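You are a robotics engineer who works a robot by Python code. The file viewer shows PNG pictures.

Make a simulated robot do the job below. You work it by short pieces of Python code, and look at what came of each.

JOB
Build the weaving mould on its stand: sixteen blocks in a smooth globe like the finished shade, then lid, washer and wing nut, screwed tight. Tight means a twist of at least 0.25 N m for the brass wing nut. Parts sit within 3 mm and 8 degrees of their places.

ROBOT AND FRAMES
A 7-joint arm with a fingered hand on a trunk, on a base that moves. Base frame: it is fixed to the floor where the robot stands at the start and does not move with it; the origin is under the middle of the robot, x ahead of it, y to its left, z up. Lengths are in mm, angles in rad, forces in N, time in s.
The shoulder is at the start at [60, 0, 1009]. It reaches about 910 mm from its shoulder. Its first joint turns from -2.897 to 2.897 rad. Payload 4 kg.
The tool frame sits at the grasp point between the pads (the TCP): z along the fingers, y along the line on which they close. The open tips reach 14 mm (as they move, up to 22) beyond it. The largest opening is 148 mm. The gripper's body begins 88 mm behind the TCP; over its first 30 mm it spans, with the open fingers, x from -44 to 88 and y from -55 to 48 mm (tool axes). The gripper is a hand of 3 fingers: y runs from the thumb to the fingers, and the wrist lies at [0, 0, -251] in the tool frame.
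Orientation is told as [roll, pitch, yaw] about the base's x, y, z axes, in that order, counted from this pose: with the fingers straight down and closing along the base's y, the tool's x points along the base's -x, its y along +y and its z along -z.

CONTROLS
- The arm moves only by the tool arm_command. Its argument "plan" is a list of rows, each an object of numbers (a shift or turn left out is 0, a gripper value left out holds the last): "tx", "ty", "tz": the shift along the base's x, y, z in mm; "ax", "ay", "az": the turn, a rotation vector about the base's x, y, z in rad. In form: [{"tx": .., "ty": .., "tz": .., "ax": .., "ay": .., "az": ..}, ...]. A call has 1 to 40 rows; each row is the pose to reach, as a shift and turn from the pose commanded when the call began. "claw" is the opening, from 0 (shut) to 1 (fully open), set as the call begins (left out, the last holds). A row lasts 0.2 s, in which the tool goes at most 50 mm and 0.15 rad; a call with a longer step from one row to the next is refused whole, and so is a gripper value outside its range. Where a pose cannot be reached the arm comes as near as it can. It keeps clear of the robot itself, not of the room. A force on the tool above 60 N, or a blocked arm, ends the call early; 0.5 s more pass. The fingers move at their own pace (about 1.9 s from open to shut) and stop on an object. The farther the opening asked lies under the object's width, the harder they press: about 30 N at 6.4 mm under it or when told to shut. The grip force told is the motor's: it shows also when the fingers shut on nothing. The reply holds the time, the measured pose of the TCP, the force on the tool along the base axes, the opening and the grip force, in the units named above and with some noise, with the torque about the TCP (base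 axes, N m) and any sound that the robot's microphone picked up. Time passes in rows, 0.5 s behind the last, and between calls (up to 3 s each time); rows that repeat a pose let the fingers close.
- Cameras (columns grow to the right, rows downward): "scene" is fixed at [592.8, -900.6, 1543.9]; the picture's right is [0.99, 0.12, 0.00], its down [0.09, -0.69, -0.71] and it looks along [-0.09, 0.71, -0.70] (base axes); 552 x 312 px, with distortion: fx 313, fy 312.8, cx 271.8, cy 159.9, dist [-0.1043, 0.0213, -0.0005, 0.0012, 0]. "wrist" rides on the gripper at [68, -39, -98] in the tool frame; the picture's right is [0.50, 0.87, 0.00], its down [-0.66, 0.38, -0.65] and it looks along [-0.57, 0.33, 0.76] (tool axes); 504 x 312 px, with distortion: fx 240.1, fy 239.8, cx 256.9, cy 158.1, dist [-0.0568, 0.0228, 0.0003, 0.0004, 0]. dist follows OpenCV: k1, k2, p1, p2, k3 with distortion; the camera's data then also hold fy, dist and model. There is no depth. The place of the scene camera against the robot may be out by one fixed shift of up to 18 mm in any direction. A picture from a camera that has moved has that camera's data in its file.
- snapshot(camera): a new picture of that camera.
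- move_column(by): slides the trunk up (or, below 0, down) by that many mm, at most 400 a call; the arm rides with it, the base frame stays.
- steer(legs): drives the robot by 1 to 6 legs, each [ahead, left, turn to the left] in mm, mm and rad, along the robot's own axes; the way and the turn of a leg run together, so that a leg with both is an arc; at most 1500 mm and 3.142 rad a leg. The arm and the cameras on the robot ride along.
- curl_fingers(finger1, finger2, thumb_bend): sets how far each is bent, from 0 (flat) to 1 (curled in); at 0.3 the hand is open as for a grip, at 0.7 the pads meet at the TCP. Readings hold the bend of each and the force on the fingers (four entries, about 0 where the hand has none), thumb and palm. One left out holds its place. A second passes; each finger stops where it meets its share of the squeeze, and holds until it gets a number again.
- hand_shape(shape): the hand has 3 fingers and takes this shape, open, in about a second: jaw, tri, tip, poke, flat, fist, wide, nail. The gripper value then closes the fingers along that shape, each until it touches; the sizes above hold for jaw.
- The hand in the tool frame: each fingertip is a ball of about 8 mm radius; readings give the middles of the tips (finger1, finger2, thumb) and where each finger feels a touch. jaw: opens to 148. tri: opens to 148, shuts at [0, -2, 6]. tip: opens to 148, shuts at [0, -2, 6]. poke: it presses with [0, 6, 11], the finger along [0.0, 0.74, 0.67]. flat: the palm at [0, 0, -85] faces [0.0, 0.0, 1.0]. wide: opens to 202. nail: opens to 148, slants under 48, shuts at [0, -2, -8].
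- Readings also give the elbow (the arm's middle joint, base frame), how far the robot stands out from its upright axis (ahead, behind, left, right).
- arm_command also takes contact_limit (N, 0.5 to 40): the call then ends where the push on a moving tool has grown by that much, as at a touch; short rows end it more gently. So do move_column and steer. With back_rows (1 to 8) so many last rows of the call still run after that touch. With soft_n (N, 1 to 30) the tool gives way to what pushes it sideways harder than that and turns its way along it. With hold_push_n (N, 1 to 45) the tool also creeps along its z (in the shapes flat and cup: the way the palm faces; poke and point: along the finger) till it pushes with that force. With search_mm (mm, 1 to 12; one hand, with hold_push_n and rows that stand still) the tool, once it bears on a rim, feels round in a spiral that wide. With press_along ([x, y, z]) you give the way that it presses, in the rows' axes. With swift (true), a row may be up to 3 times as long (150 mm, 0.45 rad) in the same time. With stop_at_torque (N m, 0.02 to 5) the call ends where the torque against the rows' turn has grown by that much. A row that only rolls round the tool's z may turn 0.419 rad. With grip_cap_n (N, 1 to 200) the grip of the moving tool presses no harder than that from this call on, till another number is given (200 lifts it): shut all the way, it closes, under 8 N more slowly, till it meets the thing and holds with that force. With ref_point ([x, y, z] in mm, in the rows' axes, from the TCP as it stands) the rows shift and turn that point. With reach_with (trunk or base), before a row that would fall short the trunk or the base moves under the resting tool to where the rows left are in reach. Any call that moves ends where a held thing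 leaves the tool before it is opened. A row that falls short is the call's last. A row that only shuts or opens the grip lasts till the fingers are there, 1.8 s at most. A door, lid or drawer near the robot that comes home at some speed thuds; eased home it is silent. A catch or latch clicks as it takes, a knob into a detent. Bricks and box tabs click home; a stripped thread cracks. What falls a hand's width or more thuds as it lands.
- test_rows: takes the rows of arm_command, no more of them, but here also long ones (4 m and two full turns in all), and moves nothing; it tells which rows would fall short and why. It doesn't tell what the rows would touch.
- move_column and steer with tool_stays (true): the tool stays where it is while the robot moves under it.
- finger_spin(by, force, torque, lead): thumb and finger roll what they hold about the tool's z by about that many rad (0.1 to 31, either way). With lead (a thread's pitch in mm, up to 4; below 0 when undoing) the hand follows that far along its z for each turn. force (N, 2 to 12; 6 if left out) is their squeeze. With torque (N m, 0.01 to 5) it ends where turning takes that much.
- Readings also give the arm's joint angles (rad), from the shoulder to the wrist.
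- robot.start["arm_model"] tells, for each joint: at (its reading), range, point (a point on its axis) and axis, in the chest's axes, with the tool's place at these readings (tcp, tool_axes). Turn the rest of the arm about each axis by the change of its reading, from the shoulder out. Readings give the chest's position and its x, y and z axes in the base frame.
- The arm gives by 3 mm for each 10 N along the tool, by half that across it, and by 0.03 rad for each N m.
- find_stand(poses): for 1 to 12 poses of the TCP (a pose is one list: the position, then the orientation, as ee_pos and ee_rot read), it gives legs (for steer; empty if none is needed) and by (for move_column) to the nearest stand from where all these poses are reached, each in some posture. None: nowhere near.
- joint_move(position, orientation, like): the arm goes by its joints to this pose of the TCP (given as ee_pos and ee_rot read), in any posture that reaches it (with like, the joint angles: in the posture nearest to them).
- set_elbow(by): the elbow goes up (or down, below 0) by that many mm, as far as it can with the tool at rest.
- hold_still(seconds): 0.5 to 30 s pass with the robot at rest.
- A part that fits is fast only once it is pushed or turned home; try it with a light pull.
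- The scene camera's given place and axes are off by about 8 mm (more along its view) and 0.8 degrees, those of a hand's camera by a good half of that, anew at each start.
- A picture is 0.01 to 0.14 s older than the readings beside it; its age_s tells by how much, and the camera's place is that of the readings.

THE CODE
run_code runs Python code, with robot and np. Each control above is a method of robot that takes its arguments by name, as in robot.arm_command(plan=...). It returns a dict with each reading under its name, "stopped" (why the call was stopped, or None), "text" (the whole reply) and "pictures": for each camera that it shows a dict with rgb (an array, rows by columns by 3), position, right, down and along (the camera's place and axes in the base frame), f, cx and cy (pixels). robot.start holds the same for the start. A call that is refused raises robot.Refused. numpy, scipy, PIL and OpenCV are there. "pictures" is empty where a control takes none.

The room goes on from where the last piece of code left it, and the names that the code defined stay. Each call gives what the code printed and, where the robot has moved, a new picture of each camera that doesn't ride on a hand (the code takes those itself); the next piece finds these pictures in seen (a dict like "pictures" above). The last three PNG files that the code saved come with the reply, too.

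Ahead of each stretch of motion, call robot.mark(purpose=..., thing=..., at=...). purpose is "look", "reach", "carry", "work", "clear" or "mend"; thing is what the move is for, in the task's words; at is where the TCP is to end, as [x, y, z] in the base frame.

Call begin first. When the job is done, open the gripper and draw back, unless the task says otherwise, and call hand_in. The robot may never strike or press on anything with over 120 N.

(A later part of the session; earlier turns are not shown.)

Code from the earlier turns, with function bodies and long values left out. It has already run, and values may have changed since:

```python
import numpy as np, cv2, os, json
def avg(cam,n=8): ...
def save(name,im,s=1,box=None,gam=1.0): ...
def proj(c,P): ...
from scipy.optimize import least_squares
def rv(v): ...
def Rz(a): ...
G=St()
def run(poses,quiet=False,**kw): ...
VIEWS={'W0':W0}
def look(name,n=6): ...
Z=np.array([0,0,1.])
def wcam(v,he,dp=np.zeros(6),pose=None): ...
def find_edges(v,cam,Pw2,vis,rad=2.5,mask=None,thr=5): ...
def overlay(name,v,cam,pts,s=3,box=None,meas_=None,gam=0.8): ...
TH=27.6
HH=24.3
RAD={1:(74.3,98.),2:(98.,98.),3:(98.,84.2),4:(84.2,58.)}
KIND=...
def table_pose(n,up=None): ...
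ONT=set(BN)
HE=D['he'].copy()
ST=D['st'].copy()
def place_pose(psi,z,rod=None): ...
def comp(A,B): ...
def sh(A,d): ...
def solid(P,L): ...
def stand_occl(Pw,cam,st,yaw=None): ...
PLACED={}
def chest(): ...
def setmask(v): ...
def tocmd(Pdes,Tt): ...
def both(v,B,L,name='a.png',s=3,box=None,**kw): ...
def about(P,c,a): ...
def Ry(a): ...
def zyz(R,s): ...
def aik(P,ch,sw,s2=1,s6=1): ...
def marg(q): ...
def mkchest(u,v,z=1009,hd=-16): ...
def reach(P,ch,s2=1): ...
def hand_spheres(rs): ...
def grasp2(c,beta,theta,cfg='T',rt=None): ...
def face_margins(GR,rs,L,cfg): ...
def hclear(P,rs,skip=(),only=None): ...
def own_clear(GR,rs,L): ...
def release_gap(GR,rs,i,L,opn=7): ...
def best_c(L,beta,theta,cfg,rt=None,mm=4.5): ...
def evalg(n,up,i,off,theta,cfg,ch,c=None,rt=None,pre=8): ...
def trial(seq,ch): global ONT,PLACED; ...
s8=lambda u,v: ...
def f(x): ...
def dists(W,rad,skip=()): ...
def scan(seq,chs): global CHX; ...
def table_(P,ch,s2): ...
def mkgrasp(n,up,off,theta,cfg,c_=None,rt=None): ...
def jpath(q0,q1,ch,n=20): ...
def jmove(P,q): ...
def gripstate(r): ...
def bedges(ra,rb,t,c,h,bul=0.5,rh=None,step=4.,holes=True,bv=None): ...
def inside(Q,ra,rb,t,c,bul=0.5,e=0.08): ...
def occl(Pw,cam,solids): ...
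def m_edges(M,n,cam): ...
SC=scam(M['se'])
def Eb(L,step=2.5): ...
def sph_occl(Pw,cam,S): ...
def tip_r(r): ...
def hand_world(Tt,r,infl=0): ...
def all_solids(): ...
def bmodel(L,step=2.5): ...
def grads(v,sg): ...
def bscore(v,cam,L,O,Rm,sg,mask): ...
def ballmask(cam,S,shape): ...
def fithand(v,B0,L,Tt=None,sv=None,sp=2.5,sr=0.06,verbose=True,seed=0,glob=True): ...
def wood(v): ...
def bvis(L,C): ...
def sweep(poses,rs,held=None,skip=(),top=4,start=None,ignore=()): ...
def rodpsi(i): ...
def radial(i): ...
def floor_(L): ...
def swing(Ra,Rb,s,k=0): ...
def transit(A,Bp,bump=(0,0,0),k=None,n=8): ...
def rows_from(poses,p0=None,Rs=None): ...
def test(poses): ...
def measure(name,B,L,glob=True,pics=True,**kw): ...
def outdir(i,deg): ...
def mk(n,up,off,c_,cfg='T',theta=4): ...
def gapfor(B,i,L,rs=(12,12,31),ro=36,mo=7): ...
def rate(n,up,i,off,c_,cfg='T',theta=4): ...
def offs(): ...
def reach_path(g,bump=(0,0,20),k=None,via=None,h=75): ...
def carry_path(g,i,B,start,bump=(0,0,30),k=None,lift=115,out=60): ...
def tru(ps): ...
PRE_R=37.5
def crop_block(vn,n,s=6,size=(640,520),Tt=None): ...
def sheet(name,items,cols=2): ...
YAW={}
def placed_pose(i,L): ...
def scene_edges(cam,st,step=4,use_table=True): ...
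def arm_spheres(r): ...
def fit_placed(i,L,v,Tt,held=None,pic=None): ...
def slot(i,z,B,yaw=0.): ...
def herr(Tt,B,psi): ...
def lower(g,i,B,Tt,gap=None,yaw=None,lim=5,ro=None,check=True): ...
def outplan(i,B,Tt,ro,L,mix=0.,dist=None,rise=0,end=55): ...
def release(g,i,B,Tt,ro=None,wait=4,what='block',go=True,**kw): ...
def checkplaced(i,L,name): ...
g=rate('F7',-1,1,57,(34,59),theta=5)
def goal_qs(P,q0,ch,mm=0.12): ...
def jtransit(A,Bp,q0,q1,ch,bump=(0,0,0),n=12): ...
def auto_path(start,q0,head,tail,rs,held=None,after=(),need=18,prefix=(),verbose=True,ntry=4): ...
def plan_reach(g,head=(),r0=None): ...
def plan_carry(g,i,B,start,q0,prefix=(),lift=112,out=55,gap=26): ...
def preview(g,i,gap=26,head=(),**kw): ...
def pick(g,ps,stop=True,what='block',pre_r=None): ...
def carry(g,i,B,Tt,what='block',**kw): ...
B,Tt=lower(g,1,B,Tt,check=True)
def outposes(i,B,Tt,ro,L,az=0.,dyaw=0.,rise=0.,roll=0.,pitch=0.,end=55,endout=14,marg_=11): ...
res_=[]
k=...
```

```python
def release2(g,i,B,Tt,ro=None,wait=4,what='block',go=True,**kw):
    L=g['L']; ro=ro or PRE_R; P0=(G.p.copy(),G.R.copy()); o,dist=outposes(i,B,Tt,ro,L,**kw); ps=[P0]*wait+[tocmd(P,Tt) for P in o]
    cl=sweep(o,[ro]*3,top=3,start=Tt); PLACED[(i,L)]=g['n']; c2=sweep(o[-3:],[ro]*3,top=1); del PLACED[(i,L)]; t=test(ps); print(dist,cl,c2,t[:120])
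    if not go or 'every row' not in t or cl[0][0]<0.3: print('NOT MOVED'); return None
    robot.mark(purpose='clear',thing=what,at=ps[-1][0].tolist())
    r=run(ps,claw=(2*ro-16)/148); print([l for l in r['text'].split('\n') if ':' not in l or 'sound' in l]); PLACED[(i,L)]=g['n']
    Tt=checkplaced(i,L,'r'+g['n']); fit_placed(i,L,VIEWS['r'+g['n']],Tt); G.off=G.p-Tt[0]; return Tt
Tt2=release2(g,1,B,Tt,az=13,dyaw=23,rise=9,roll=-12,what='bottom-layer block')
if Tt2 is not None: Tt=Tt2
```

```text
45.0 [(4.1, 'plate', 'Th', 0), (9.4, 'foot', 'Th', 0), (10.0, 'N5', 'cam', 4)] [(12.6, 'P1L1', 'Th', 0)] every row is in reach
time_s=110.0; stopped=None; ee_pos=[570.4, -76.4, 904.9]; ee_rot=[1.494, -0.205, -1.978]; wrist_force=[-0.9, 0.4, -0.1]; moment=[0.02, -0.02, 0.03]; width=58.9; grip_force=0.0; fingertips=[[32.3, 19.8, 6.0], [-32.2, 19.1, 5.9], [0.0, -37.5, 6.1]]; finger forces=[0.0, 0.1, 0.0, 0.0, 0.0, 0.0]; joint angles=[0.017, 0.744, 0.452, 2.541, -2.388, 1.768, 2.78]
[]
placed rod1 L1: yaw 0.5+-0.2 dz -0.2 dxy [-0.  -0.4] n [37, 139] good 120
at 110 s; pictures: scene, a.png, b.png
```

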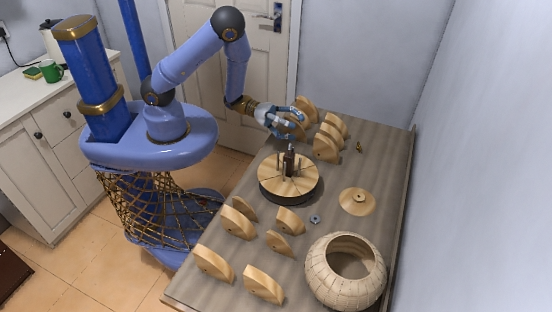

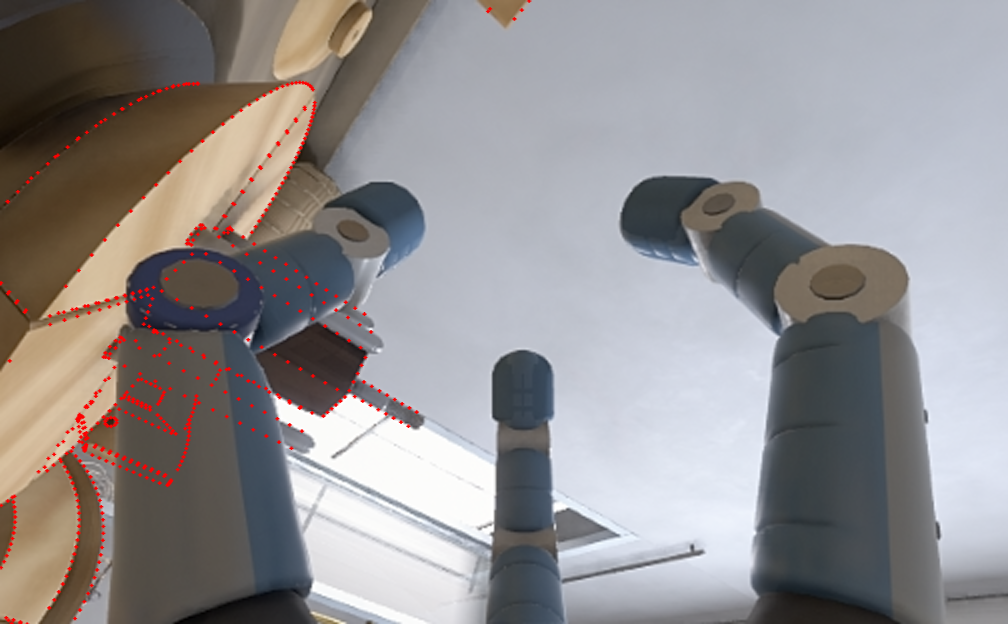

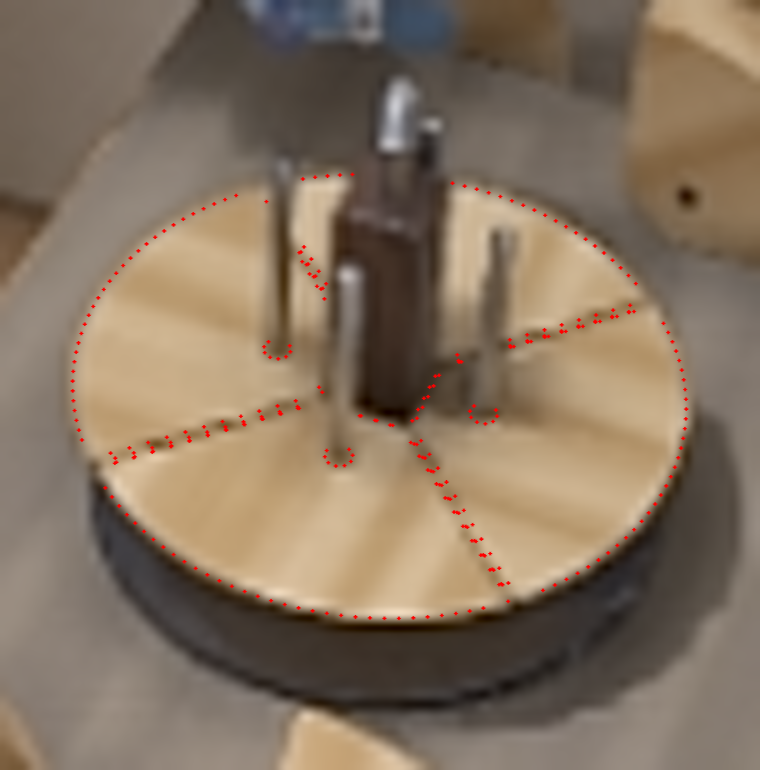

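```python
for n,up,i,offl in (('N7',-1,1,(57,62,68)),('F4',1,2,(45,55,62)),('N0',1,0,(78,85)),('F0',1,3,(50,58,65))):
    for off in offl:
        for c_ in ((36,70),(42,72)):
            rate(n,up,i,off,c_,theta=4)
print(G.r['joint angles'],chest()[0])
```

```text
N7 L2 rod1 off57 T (36, 70) m [13. 23. 20.] own 3.1 pick (10.3, 'N6', 'F2') gap 64.0 ('N5', 'cam') (32.8, 'rod', 'F2') IK 0.88 0.23 0.2
N7 L2 rod1 off57 T (42, 72) m [ 8. 26. 16.] own 3.1 pick (7.0, 'N6', 'F2') gap 72.0 ('N5', 'cam') (38.7, 'rod', 'F2') IK 0.9 0.24 0.22
N7 L2 rod1 off62 T (36, 70) m [12. 24. 20.] own 3.1 pick (10.2, 'N6', 'F2') gap 32.0 ('P1L1', 'Th') (29.0, 'rod', 'F2') IK 0.81 0.19 0.13
N7 L2 rod1 off62 T (42, 72) m [ 7. 27. 16.] own 3.1 pick (7.3, 'N6', 'F2') gap 66.0 ('N5', 'cam') (35.3, 'rod', 'F2') IK 0.83 0.17 0.15
N7 L2 rod1 off68 T (36, 70) m [11. 25. 20.] own 3.1 pick (9.9, 'N6', 'F2') gap 34.0 ('P1L1', 'Th') (27.5, 'rod', 'F2') IK 0.73 0.11 0.05
N7 L2 rod1 off68 T (42, 72) m [ 6. 28. 16.] own 3.1 pick (7.3, 'N6', 'F2') gap 30.0 ('P1L1', 'Th') (28.7, 'rod', 'F2') IK 0.75 0.14 0.07
F4 L2 rod2 off45 T (36, 70) m [23. 16. 20.] own 3.1 pick (8.3, 'F5', 'F1') gap 30.0 ('P2L1', 'Th') (32.0, 'rod', 'F1') IK 0.91 0.2 0.14
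F4 L2 rod2 off45 T (42, 72) m [24. 10. 16.] own 3.1 pick (5.4, 'F5', 'F1') gap 26.0 ('P2L1', 'Th') (34.5, 'rod', 'F1') IK 0.89 0.18 0.12
F4 L2 rod2 off55 T (36, 70) m [23. 14. 20.] own 3.1 pick (10.3, 'F5', 'F1') gap 30.0 ('P2L1', 'Th') (30.3, 'rod', 'F1') IK 1.1 0.34 0.29
F4 L2 rod2 off55 T (42, 72) m [26.  8. 16.] own 3.1 pick (6.9, 'F5', 'F1') gap 28.0 ('P2L1', 'Th') (32.7, 'rod', 'F1') IK 1.13 0.32 0.27
F4 L2 rod2 off62 T (36, 70) m [24. 12. 20.] own 3.1 pick (10.3, 'F5', 'F1') gap 32.0 ('P2L1', 'Th') (29.0, 'rod', 'F1') IK 0.96 0.45 0.39
F4 L2 rod2 off62 T (42, 72) m [27.  7. 16.] own 3.1 pick (7.4, 'F5', 'F1') gap 30.0 ('P2L1', 'Th') (30.8, 'rod', 'F1') IK 0.98 0.43 0.37
N0 L2 rod0 off78 T (36, 70) m [26. 10. 20.] own 3.1 pick (43.0, 'table', 'F1') gap 68.0 ('F3', 'cam') (31.8, 'rod', 'F1') IK 0.63 0.01 0.04
N0 L2 rod0 off78 T (42, 72) m [29.  5. 16.] own 3.1 pick (45.0, 'table', 'F1') gap 66.0 ('F3', 'cam') (32.6, 'rod', 'F1') IK 0.64 -9 -0.02
N0 L2 rod0 off85 T (36, 70) m [25.  9. 20.] own 3.1 pick (40.1, 'table', 'F1') gap 66.0 ('F3', 'cam') (29.5, 'rod', 'F1') IK 0.57 0.32 0.33
N0 L2 rod0 off85 T (42, 72) m [28.  4. 16.] own 3.1 pick (42.1, 'table', 'F1') gap 64.0 ('F3', 'cam') (29.8, 'rod', 'F1') IK 0.58 0.3 0.31
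F0 L2 rod3 off50 T (36, 70) m [23. 15. 20.] own 3.1 pick (48.8, 'N0', 'F1') gap 40.0 ('N3', 'neck') (31.1, 'rod', 'F1') IK 0.86 0.36 0.32
F0 L2 rod3 off50 T (42, 72) m [25.  9. 16.] own 3.1 pick (48.5, 'shade', 'F2') gap 42.0 ('N3', 'palm') (33.6, 'rod', 'F1') IK 0.81 0.38 0.34
F0 L2 rod3 off58 T (36, 70) m [24. 13. 20.] own 3.1 pick (45.5, 'N0', 'F1') gap 32.0 ('P3L1', 'Th') (29.8, 'rod', 'F1') IK 1.05 0.26 0.2
F0 L2 rod3 off58 T (42, 72) m [27.  8. 16.] own 3.1 pick (51.1, 'N0', 'F1') gap 32.0 ('N3', 'neck') (32.0, 'rod', 'F1') IK 1.03 0.27 0.22
F0 L2 rod3 off65 T (36, 70) m [24. 12. 20.] own 3.1 pick (43.2, 'N0', 'F1') gap 34.0 ('P3L1', 'Th') (28.3, 'rod', 'F1') IK 1.11 0.16 0.1
F0 L2 rod3 off65 T (42, 72) m [28.  7. 16.] own 3.1 pick (48.6, 'N0', 'F1') gap 30.0 ('P3L1', 'Th') (29.8, 'rod', 'F1') IK 1.1 0.18 0.12
[0.017, 0.744, 0.452, 2.541, -2.388, 1.768, 2.78] [  54.8  -78.  1009.1]
at 110 s; pictures: none, as the robot has not moved
```

```python
for off in (60,62,64):
    for c_ in ((34,64),(35,67)): rate('N7',-1,1,off,c_,theta=4)
g=rate('N7',-1,1,62,(34,66),theta=4)
ps=preview(g,1,gap=34,head=[sh((G.p,G.R),[0,15,35])])
```

```text
N7 L2 rod1 off60 T (34, 64) m [19. 22. 27.] own 3.1 pick (11.3, 'N6', 'F2') gap 36.0 ('P1L1', 'Th') (23.4, 'rod', 'F2') IK 0.83 0.21 0.16
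N7 L2 rod1 off60 T (35, 67) m [16. 23. 23.] own 3.1 pick (10.8, 'N6', 'F2') gap 34.0 ('P1L1', 'Th') (26.4, 'rod', 'F2') IK 0.83 0.21 0.16
N7 L2 rod1 off62 T (34, 64) m [18. 22. 27.] own 3.1 pick (11.3, 'N6', 'F2') gap 36.0 ('P1L1', 'Th') (23.1, 'rod', 'F2') IK 0.8 0.18 0.13
N7 L2 rod1 off62 T (35, 67) m [15. 23. 23.] own 3.1 pick (10.8, 'N6', 'F2') gap 34.0 ('P1L1', 'Th') (26.1, 'rod', 'F2') IK 0.8 0.19 0.13
N7 L2 rod1 off64 T (34, 64) m [18. 22. 27.] own 3.1 pick (11.2, 'N6', 'F2') gap 36.0 ('P1L1', 'Th') (22.7, 'rod', 'F2') IK 0.77 0.16 0.1
N7 L2 rod1 off64 T (35, 67) m [15. 23. 23.] own 3.1 pick (10.7, 'N6', 'F2') gap 34.0 ('P1L1', 'Th') (25.6, 'rod', 'F2') IK 0.78 0.16 0.1
N7 L2 rod1 off62 T (34, 66) m [17. 22. 25.] own 3.1 pick (11.3, 'N6', 'F2') gap 34.0 ('P1L1', 'Th') (25.1, 'rod', 'F2') IK 0.8 0.18 0.13
  21 mix 0 [-0.   0.5  0.7  1.7 -0.7  0.9  2.9] (11.4, 'N5', 'cam', 0) every row is in reach
  20 mix 30 [-0.   0.6  0.6  2.3 -1.9  1.7  2.8] (27.8, 'F5', 'held', 3) every row is in reach
at 110 s; pictures: scene
```

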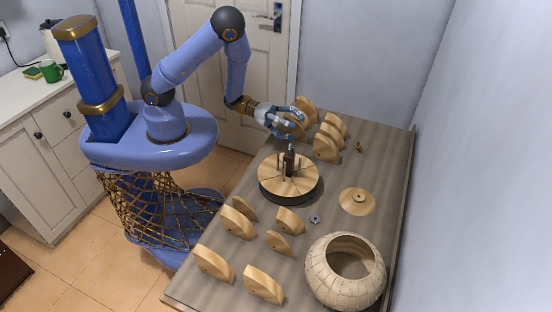

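```python
ps=preview(g,1,gap=34,head=[sh((G.p,G.R),[0,0,55])])
cl=sweep(tru(ps),[PRE_R]*3,top=3,start=Tt); print(cl)
if ps is not None and cl[0][0]>8:
    B,Tt=pick(g,ps,stop=True,what='second-layer block')
```

```text
22 mix 0 [-0.2  0.4  0.4  1.7 -0.5  0.8  2.7] (18.7, 'N5', 'Th', 6) every row is in reach
  20 mix 30 [-0.8  0.6 -0.3  2.3 -1.7  1.3  2.9] (26.1, 'F5', 'held', 4) every row is in reach
[(10.8, 'N7', 'F2', 21), (12.2, 'N5', 'cam', 1), (21.0, 'N6', 'F2', 21)]
pre {'n': 451, 'nst': 8, 'med': 0.21, 'd': array([ 0.44,  0.81, -0.23]), 'mrad': array([-2.1, -1.5, -1.8]), 'yaw': 0.0, 'sd': array([0.12, 0.06, 0.15, 0.17])} cmd-true [-1.  -1.7 -0.9]
time_s=118.9; stopped=None; ee_pos=[596.3, 158.2, 831.6]; ee_rot=[-0.071, 0.29, 2.865]; wrist_force=[-0.4, -0.4, 0.3]; moment=[0.01, 0.03, 0.0]; width=30.2; grip_force=19.8; fingertips=[[3.8, 9.1, 2.2], [-7.7, 8.2, 1.0], [0.8, -28.8, 6.1]]; finger forces=[16.3, 14.6, 0.0, 0.0, 23.3, 0.0]; joint angles=[-0.161, 0.632, 0.49, 1.761, -0.745, 0.679, 2.934]
[[2.7, 4.7, 4.8], [-5.7, 4.6, 4.4], [0.4, -24.9, 5.7]]
hand {'sc': [364, 364, 364], 'd': array([-1.5,  0.4,  1.4]), 'rot': array([ 0.6, -2.5,  0. ])} {'n': [146, 93], 'med': [0.15, 0.16], 'soff': array([ 0.03, -0.  ]), 'd': array([ 0.,  0., -0.]), 'sdhole': array([0.07, 0.21, 0.08]), 'sdrot': array([0.08, 0.09, 0.19]), 'tilt': 4.1, 'tp': array([0.8, 1.1, 0.2])}
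locate {'n': 173, 'nst': 0, 'med': 0.22, 'd': array([-0.5 ,  0.43, -0.59]), 'mrad': array([-2.4, -2. , -1. ]), 'yaw': 0.0, 'sd': array([0.16, 0.1 , 0.2 , 0.17])} cmd-true [-0.3 -0.9 -0.7]
vs table [-1.55  0.45  0.3 ] [ 0.62 -2.27 -0.17]
at 119 s; pictures: scene, a.png, b.png
```

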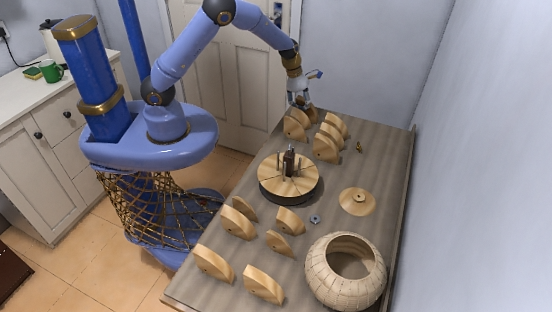

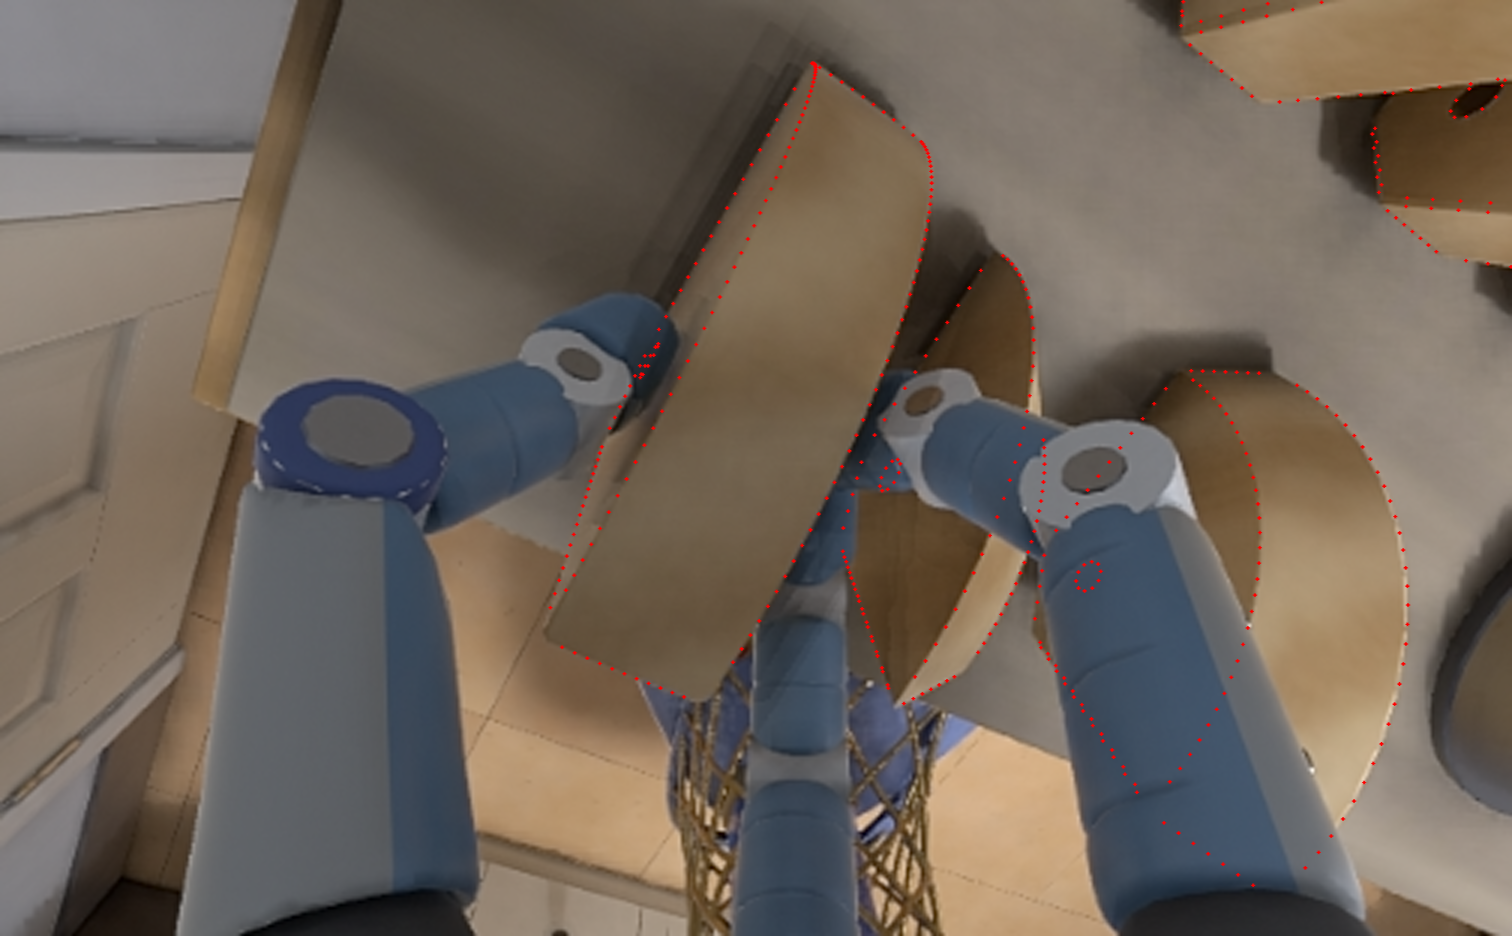

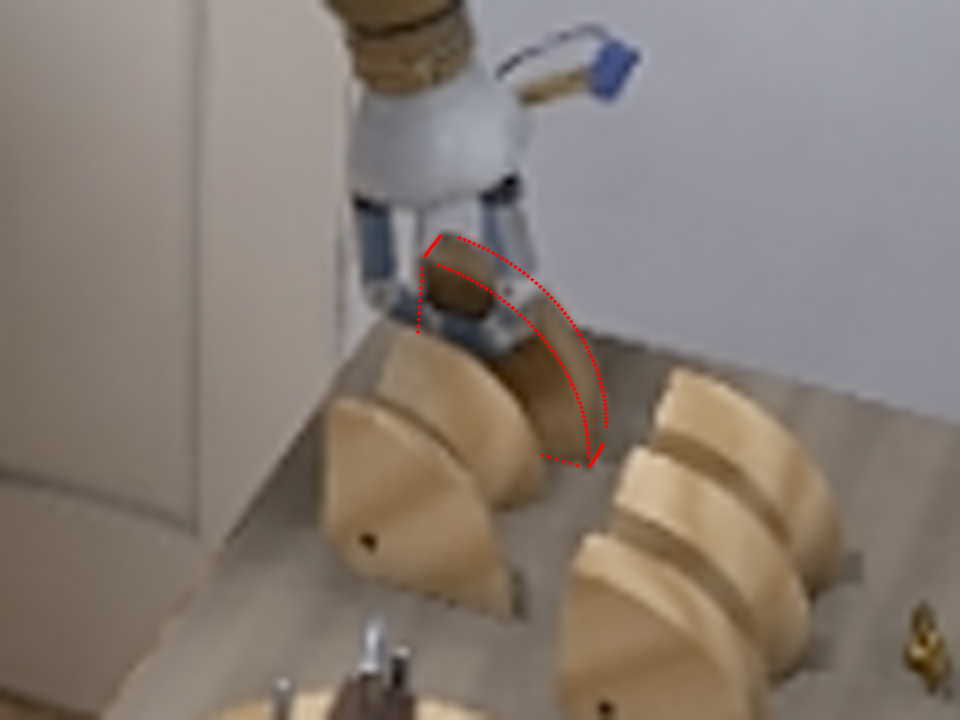

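```python
B,Tt=carry(g,1,B,Tt,what='second-layer block',gap=34)
```

```text
20 mix 30 [-0.8  0.6 -0.3  2.3 -1.7  1.3  2.9] (24.9, 'F5', 'held', 4) every row is in reach
[(11.3, 'post', 'held', 18), (11.5, 'stud', 'held', 18), (17.0, 'rod', 'held', 18)]
time_s=123.4; stopped=None; ee_pos=[561.6, -130.6, 934.9]; ee_rot=[1.504, -0.044, -2.335]; wrist_force=[0.5, -0.1, -1.0]; moment=[0.01, 0.03, 0.03]; width=30.2; grip_force=20.1; fingertips=[[4.6, 6.5, 2.2], [-8.8, 6.6, 1.7], [0.6, -29.5, 5.9]]; finger forces=[14.9, 13.5, 0.0, 0.0, 26.5, 0.1]; joint angles=[-0.314, 0.597, 0.124, 2.421, -1.95, 1.522, 2.953]
hand {'sc': [475, 475, 475], 'd': array([ 0.1, -0.4, -1.6]), 'rot': array([1.5, 0.9, 0.2])} {'n': [151, 75], 'med': [0.12, 0.08], 'soff': array([ 0.02, -0.04]), 'd': array([ 0.,  0., -0.]), 'sdhole': array([0.06, 0.2 , 0.07]), 'sdrot': array([0.08, 0.07, 0.18]), 'tilt': 2.4, 'tp': array([0.5, 0.8, 0.9])}
locate {'n': 266, 'nst': 70, 'med': 0.19, 'd': array([ 0.6 ,  0.39, -0.9 ]), 'mrad': array([-0. ,  1.3,  0.1]), 'yaw': -0.04, 'sd': array([0.22, 0.37, 0.27, 0.11])} cmd-true [-0.8 -2.1 -0.8]
hole (array([  1.1 ,   0.66, 907.08]), array([1.23, 0.85, 0.29]))
at 123 s; pictures: scene, a.png, b.png
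```

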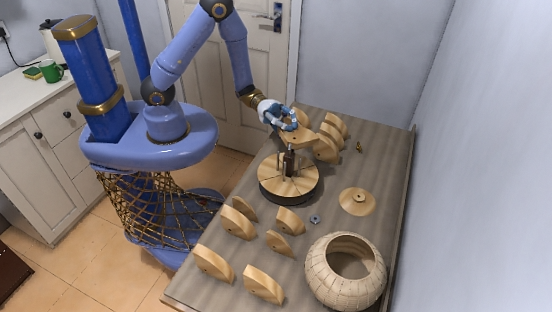

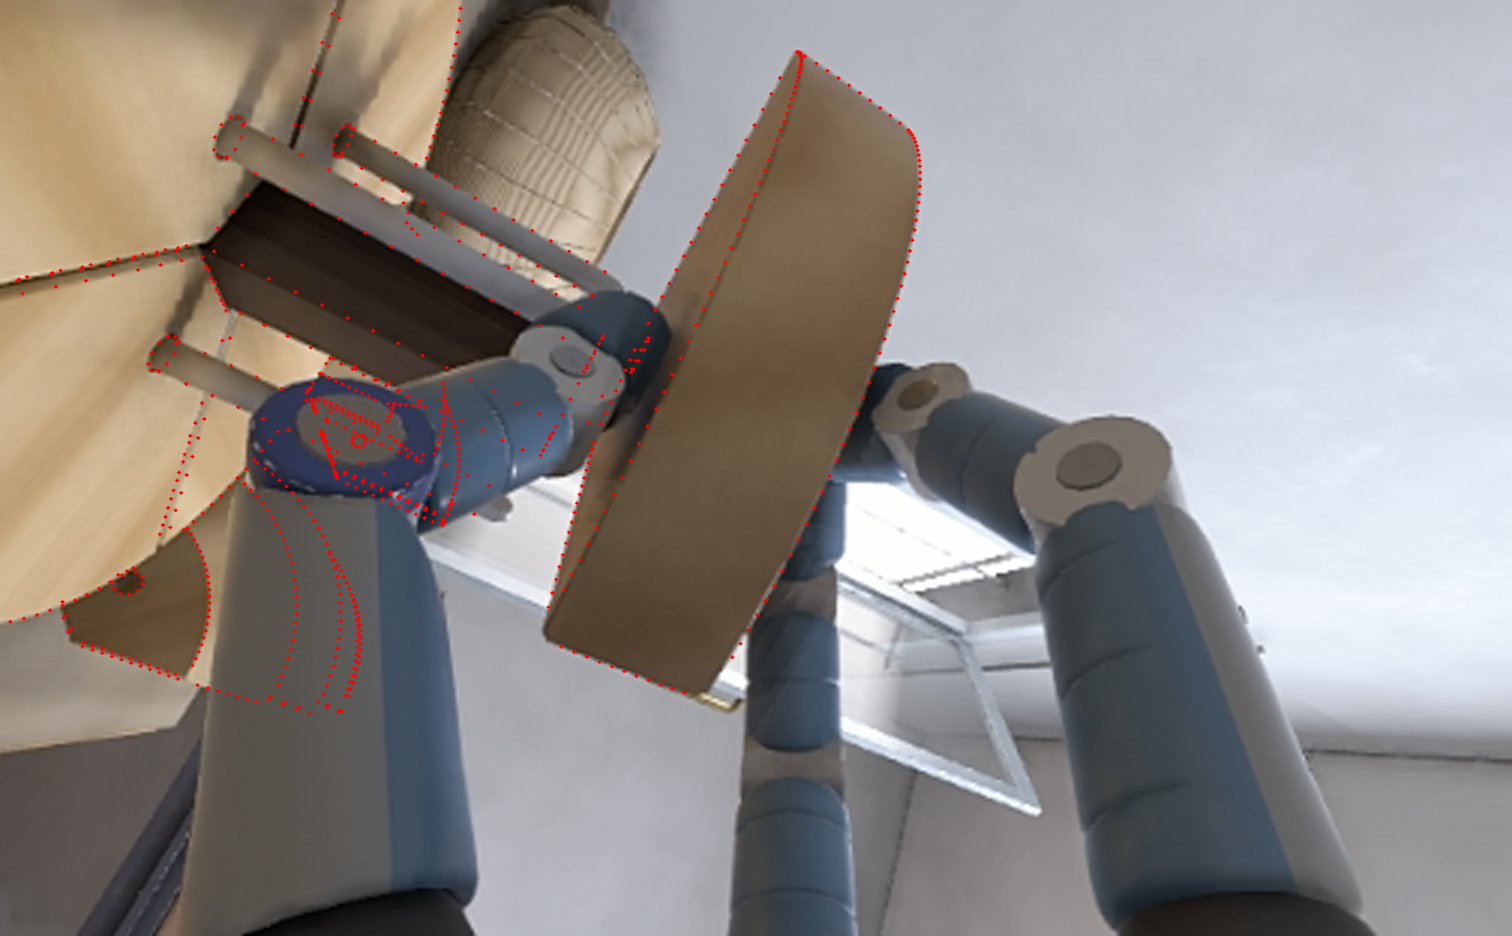

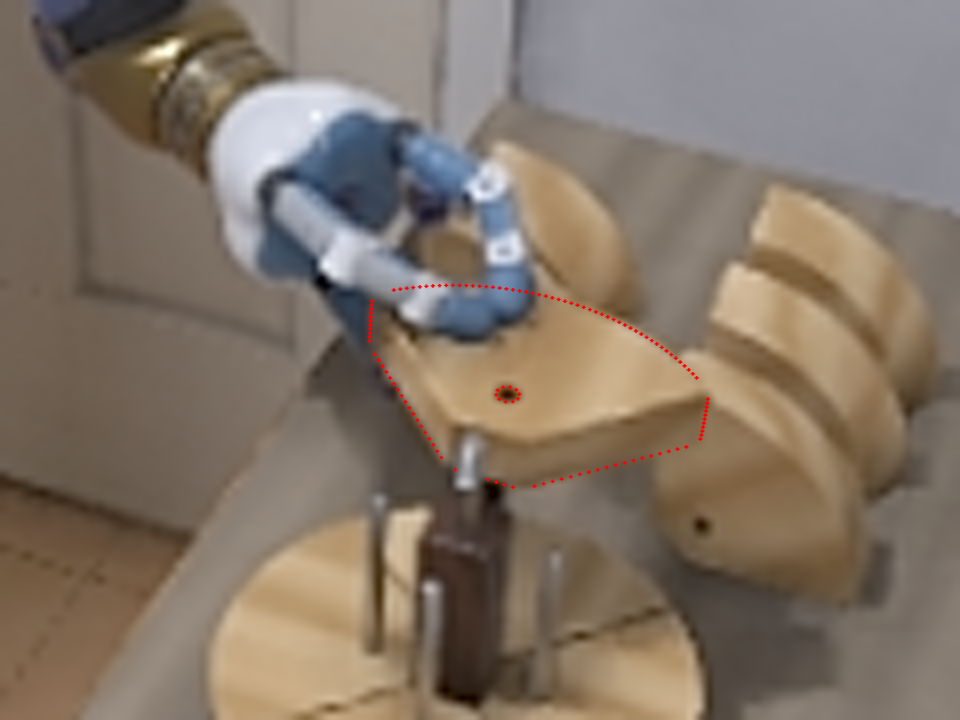

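```python
def best_out(g,i,B,Tt,ro=None,azs=(-30,-20,-10,0,10,20,30),dys=(0,-12,12,-24,24),rises=(0,8),rolls=(0,-12,12),need=9,top=4,**kw):
    L=g['L']; ro=ro or PRE_R; res_=[]; ign=('plate','foot',f'P{i}L{L-1}')
    base=sweep([Tt],[ro]*3,top=30); b0={k[1]:k[0] for k in base}
    for az in azs:
        for dy in dys:
            for rise in rises:
                for roll in rolls:
                    o,dist=outposes(i,B,Tt,ro,L,az,dy,rise,roll,**kw)
                    cl=sweep(o,[ro]*3,top=8,start=Tt); PLACED[(i,L)]=g['n']; c2=sweep(o[-3:],[ro]*3,top=1); del PLACED[(i,L)]
                    sc=min([c[0]+(max(0,need-b0.get(c[1],99)) if c[1].startswith('P') or c[1] in('plate','foot','rod','post') else 0) for c in cl]+[c2[0][0]+4])
                    res_.append((round(min(sc,need)-0.03*abs(dy)-0.04*abs(roll)-0.03*rise-0.03*dist,2),dict(az=az,dyaw=dy,rise=rise,roll=roll),dist,cl[:3],c2,o))
    res_.sort(key=lambda t:-t[0]); out=[]
    for r_ in res_[:60]:
        if 'every row' in test([tocmd(P,Tt) for P in r_[5]]): print(r_[:5]); out.append(r_[1])
        if len(out)>=top: break
    return out
B,Tt=lower(g,1,B,Tt,check=True)
opts=best_out(g,1,B,Tt,azs=(0,10,20,30),dys=(0,12,24))
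```

```text
gap 38.0 ('P1L1', 'Th') yaw 0.0 every row is in reach
time_s=126.2; stopped=None; ee_pos=[560.5, -130.7, 879.6]; ee_rot=[1.523, -0.036, -2.345]; wrist_force=[0.6, 3.1, -0.2]; moment=[0.04, 0.02, -0.01]; width=30.2; grip_force=19.6; fingertips=[[4.6, 6.5, 2.2], [-8.8, 6.6, 1.7], [0.6, -29.5, 5.9]]; finger forces=[15.0, 13.7, 0.1, 0.1, 26.6, 0.0]; joint angles=[-0.052, 0.853, 0.387, 2.368, -2.053, 1.799, 3.009]
hand {'sc': None, 'd': array([ 0.3,  0.1, -0. ]), 'rot': array([-0.1,  0.8,  0.2])} {'n': [152, 59], 'med': [0.14, 0.09], 'soff': array([-0.01, -0.12]), 'd': array([ 0.,  0., -0.]), 'sdhole': array([0.06, 0.22, 0.07]), 'sdrot': array([0.08, 0.08, 0.2 ]), 'tilt': 2.3, 'tp': array([0.6, 0.6, 1.1])}
locate {'n': 121, 'nst': 19, 'med': 0.28, 'd': array([-0.3 ,  0.61,  0.14]), 'mrad': array([-2.1, -0.6,  0.1]), 'yaw': -0.02, 'sd': array([0.27, 0.63, 0.3 , 0.14])} cmd-true [-0.1 -1.8 -0.5]
hole (array([ -0.58,   0.29, 853.52]), array([0.11, 0.91, 0.08])) gap 37.7
(np.float64(5.85), {'az': 30, 'dyaw': 12, 'rise': 0, 'roll': -12}, np.float64(37.0), [(2.8, 'P1L1', 'Th', 0), (7.8, 'N5', 'cam', 3), (9.2, 'P2L1', 'Th', 1)], [(11.1, 'P1L2', 'Th', 0)])
(np.float64(5.61), {'az': 30, 'dyaw': 12, 'rise': 8, 'roll': -12}, np.float64(37.0), [(3.0, 'P1L1', 'Th', 0), (7.8, 'N5', 'cam', 3), (9.5, 'P2L1', 'Th', 1)], [(14.8, 'N5', 'cam', 0)])
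(np.float64(3.93), {'az': 30, 'dyaw': 12, 'rise': 0, 'roll': 0}, np.float64(37.0), [(2.9, 'P1L1', 'Th', 0), (5.4, 'N5', 'cam', 4), (10.0, 'P2L1', 'Th', 1)], [(11.0, 'N5', 'cam', 0)])
(np.float64(3.69), {'az': 30, 'dyaw': 12, 'rise': 8, 'roll': 0}, np.float64(37.0), [(3.0, 'P1L1', 'Th', 0), (5.4, 'N5', 'cam', 4), (10.1, 'P2L1', 'Th', 0)], [(11.0, 'N5', 'cam', 0)])
at 126 s; pictures: scene, a.png, b.png
```

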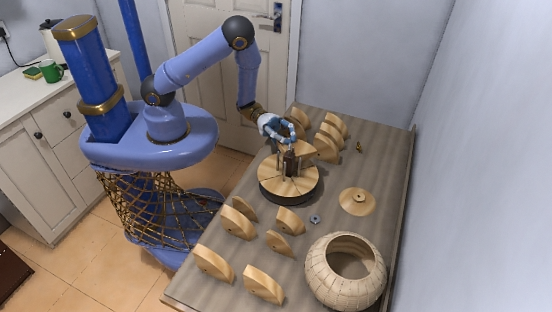

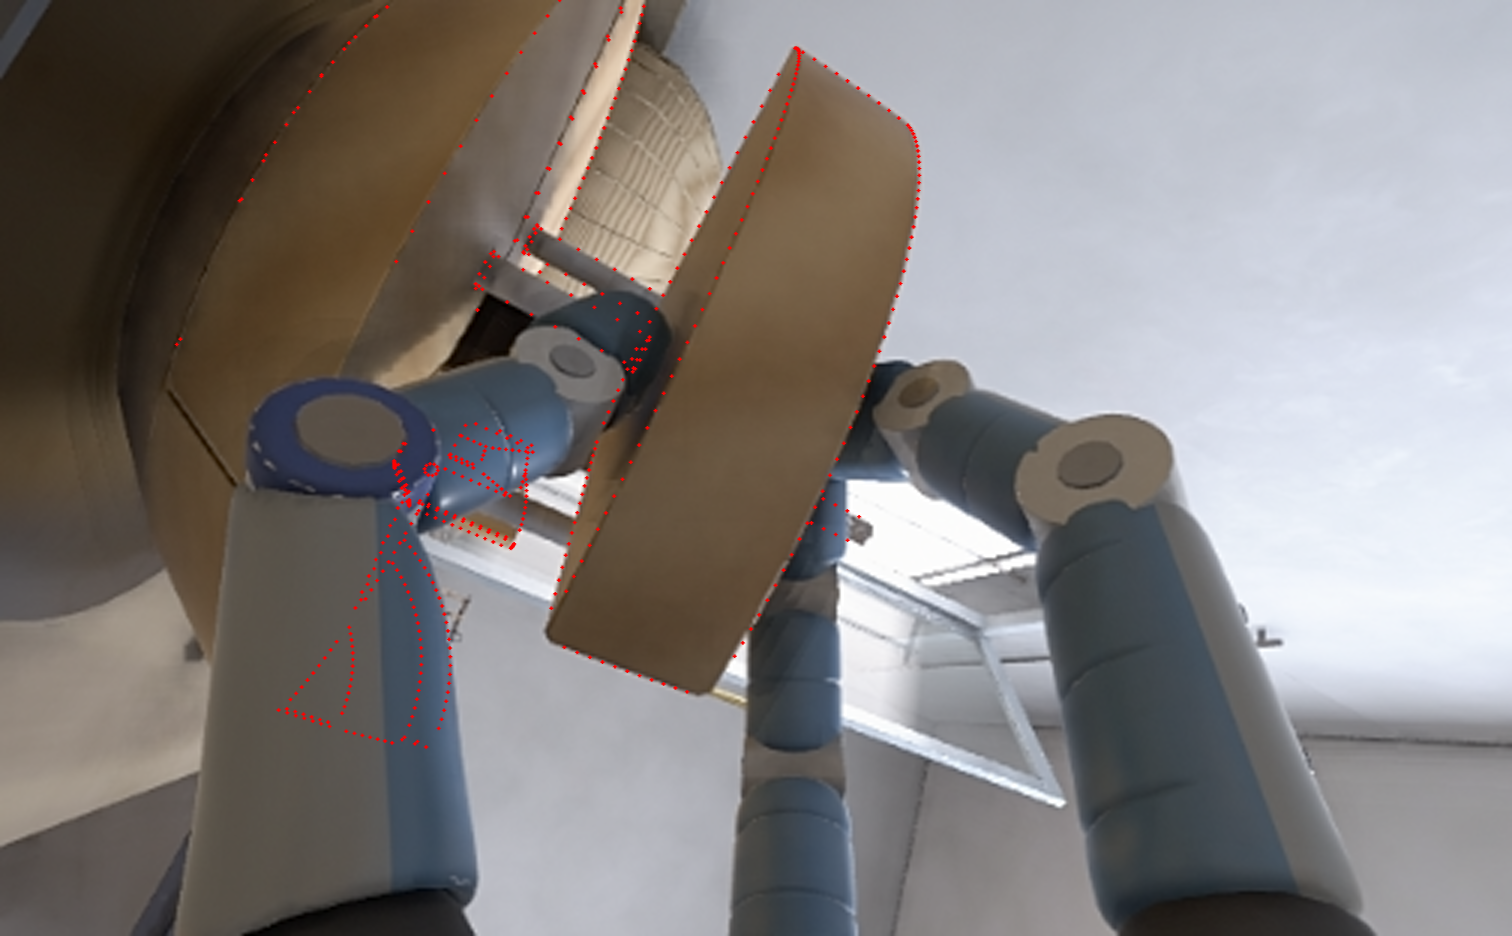

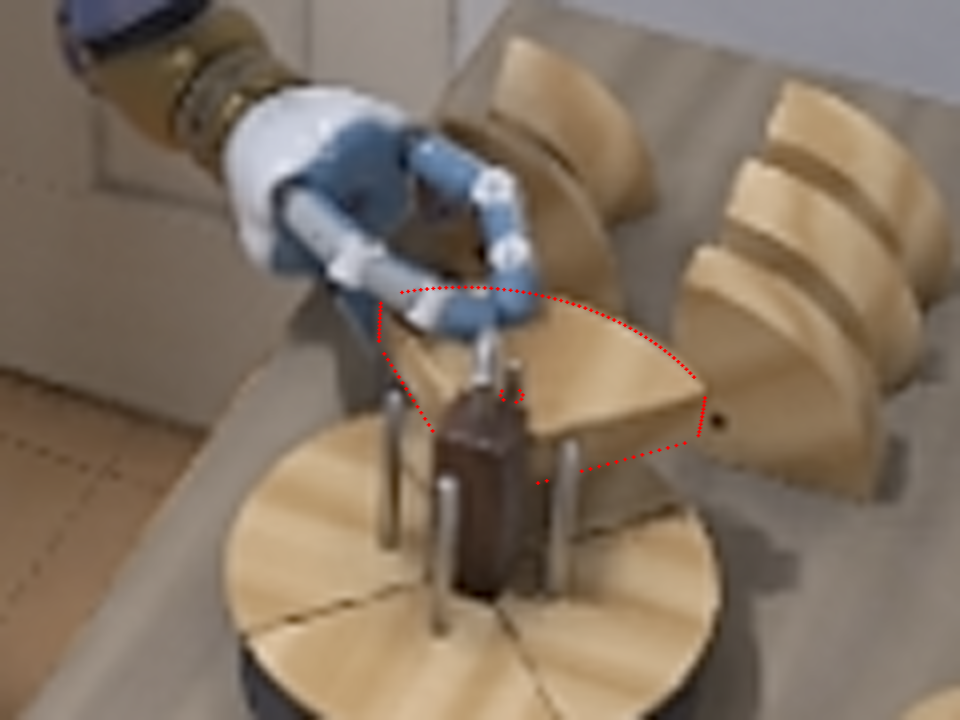

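```python
o_=dict(az=25,dyaw=17,rise=0,roll=-12)
o,dist=outposes(1,B,Tt,PRE_R,2,**o_)
if 'every row' not in test([tocmd(P,Tt) for P in o]): o_=opts[0]
print(o_); Tt2=release2(g,1,B,Tt,what='second-layer block',**o_)
if Tt2 is not None: Tt=Tt2
```

```text
{'az': 30, 'dyaw': 12, 'rise': 0, 'roll': -12}
37.0 [(2.8, 'P1L1', 'Th', 0), (7.8, 'N5', 'cam', 3), (9.2, 'P2L1', 'Th', 1)] [(11.1, 'P1L2', 'Th', 0)] every row is in reach
time_s=130.7; stopped=None; ee_pos=[553.9, -76.0, 934.6]; ee_rot=[1.522, -0.249, -2.122]; wrist_force=[-0.7, 0.1, -0.3]; moment=[0.0, -0.01, -0.02]; width=59.5; grip_force=0.2; fingertips=[[31.7, 18.6, 6.3], [-31.6, 18.5, 5.9], [0.0, -38.5, 5.8]]; finger forces=[0.0, 0.0, 0.0, 0.1, 0.1, 0.0]; joint angles=[-0.134, 0.634, 0.422, 2.52, -2.105, 1.719, 2.74]
[]
placed rod1 L2: yaw 2.3+-0.5 dz -0.1 dxy [0.  0.1] n [42, 23] good 38
at 131 s; pictures: scene, a.png, b.png
```

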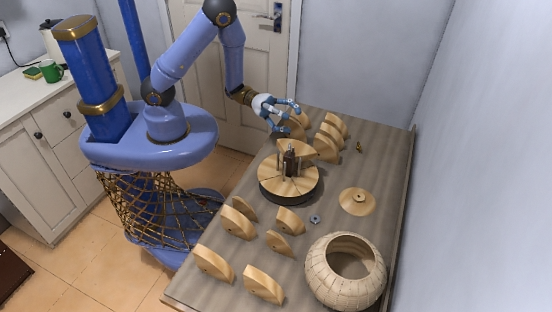

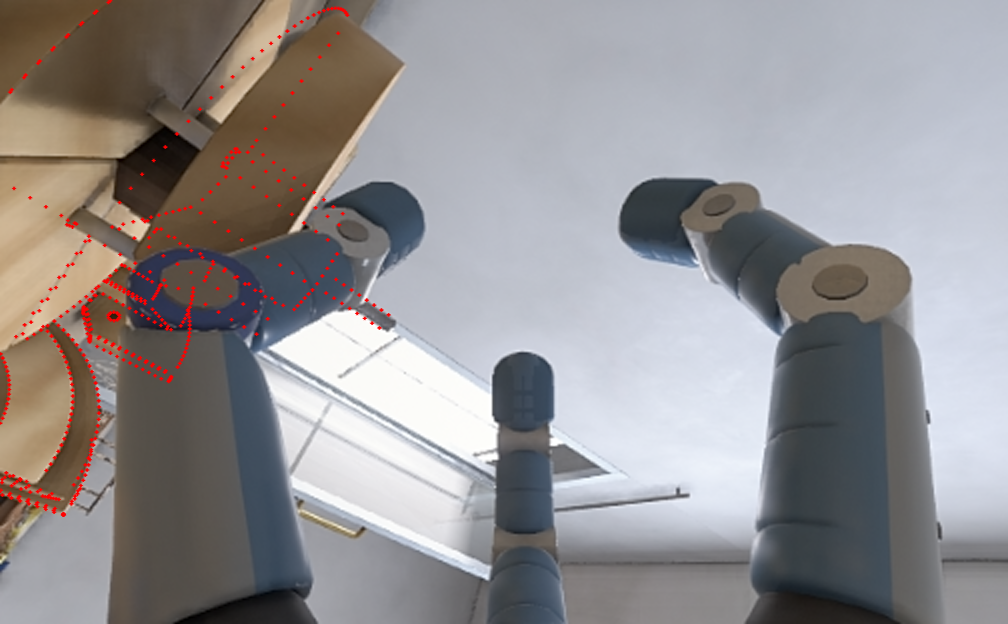

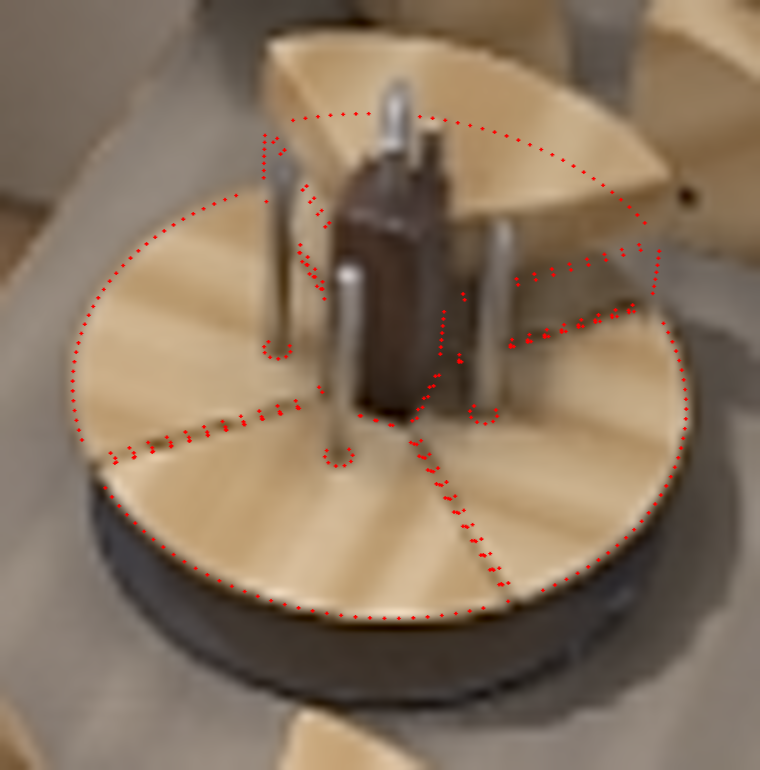

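```python
v=look('hang',6); sv=avg('scene',8); v['sv']=sv; setmask(v)
save('a.png',v['rgb'],2); save('b.png',sv['rgb'] if isinstance(sv,dict) else sv,10,(250,125,336,212))
```

```text
at 131 s; pictures: a.png, b.png
```

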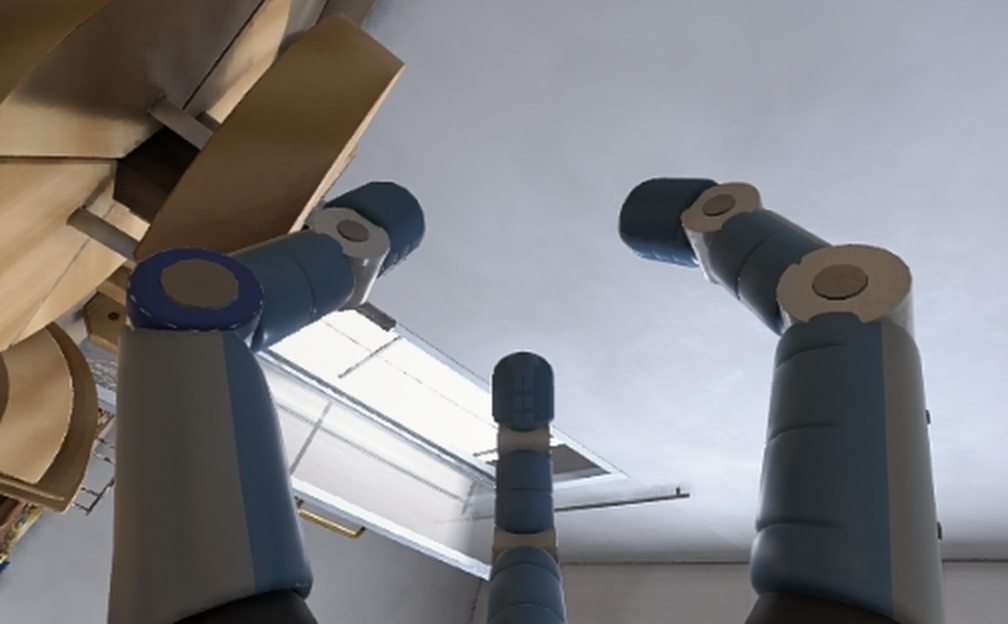

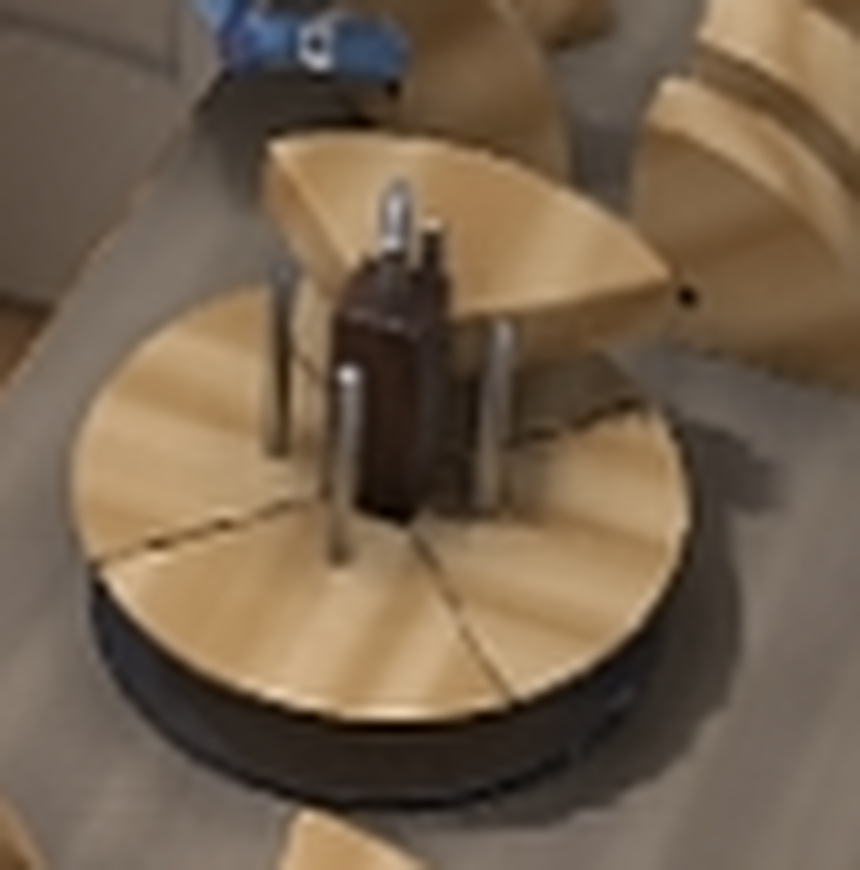

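```python
def fit_free(i,L,v,Tt,gaps=(26,30,34),pic=True):
    """full pose of a block that sits on rod i at any height"""
    psi=rodpsi(i); rod=ST[:2]+ST[3]*radial(i)[:2]; sv=v['sv']; oth=[solid(table_pose(n),KIND[n][0]) for n in ONT]+[solid(placed_pose(*k),k[1]) for k in PLACED if k!=(i,L)]
    HS=np.r_[hand_world(Tt,v['r'],4),arm_spheres(v['r'])]; cams=[(sv,SC,ballmask(SC,HS,sv['rgb'].shape[:2])),(v,wcam(v,HE,pose=Tt),v['mask'])]
    rad_=radial(i); tan_=np.cross(Z,rad_)
    def P_(x):
        o,R=place_pose(psi+x[0],floor_(L)+x[1],rod+x[2:4]); c=o+R@[HH,HH,TH/2]; Q=rv(tan_*x[4]+rad_*x[5]); return c+Q@(o-c),Q@R
    best=None
    for gp in gaps:
      for y0 in (-0.04,0,0.04):
        x=np.array([y0,gp,0,0.,0.02,0])
        for rad in (3.,2.,1.2):
            sets=[]; Pw=P_(x)
            for vw,cm,mk in cams:
                Pb,Tg,w=[a_[0] for a_ in bvis(L,(Pw[1].T@(cm['position']-Pw[0]))[None])]; W2=np.stack([Pb,Pb+Tg*1e-3],1)@Pw[1].T+Pw[0]; vis=(w>0.5)
                vis[vis]&=~occl(W2[vis,0],cm,oth)&~stand_occl(W2[vis,0],cm,ST); e=find_edges(vw,cm,W2,vis,rad if vw is v else rad*0.6,mk,5); sets.append((cm,Pb[e[0]],e,W2[vis,0]))
            def rr_(x): Pw=P_(x); return np.concatenate([((proj(cm,Pb@Pw[1].T+Pw[0])-e[1])*e[2]).sum(1)*np.sqrt(e[3]) for cm,Pb,e,_ in sets])
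            def f(x): r=rr_(x)/0.25; return np.r_[np.sign(r)*np.sqrt(np.log1p(r*r))*0.5,x[0]/0.06,x[2:4]/0.5,x[4:]/0.04]
            s_=least_squares(f,x,x_scale=[.01,1,1,1,.01,.01]); x=s_.x
        sc=np.exp(-(rr_(x)/0.3)**2).sum()
        if best is None or sc>best[0]: best=(sc,x,np.sqrt(np.diag(np.linalg.inv(s_.jac.T@s_.jac))),sets)
    sc,x,sd,sets=best; print(f'rod{i} L{L}: yaw {np.degrees(x[0]):.1f} gap {x[1]:.1f}+-{sd[1]:.1f} dxy {x[2:4].round(1)} droop {np.degrees(x[4]):.1f} side {np.degrees(x[5]):.1f} n {[len(s[1]) for s in sets]} good {sc:.0f}')
    if pic: overlay('a.png',v,cams[1][1],sets[1][3],2); overlay('b.png',sv,SC,sets[0][3],10,(250,125,336,212))
    return x,P_(x)
YAW.pop((1,2),None)
xh,Ph=fit_free(1,2,v,Tt)
```

```text
rod1 L2: yaw -0.1 gap 34.8+-0.4 dxy [-0.1  0.3] droop 3.4 side 3.3 n [99, 94] good 136
at 131 s; pictures: a.png, b.png
```

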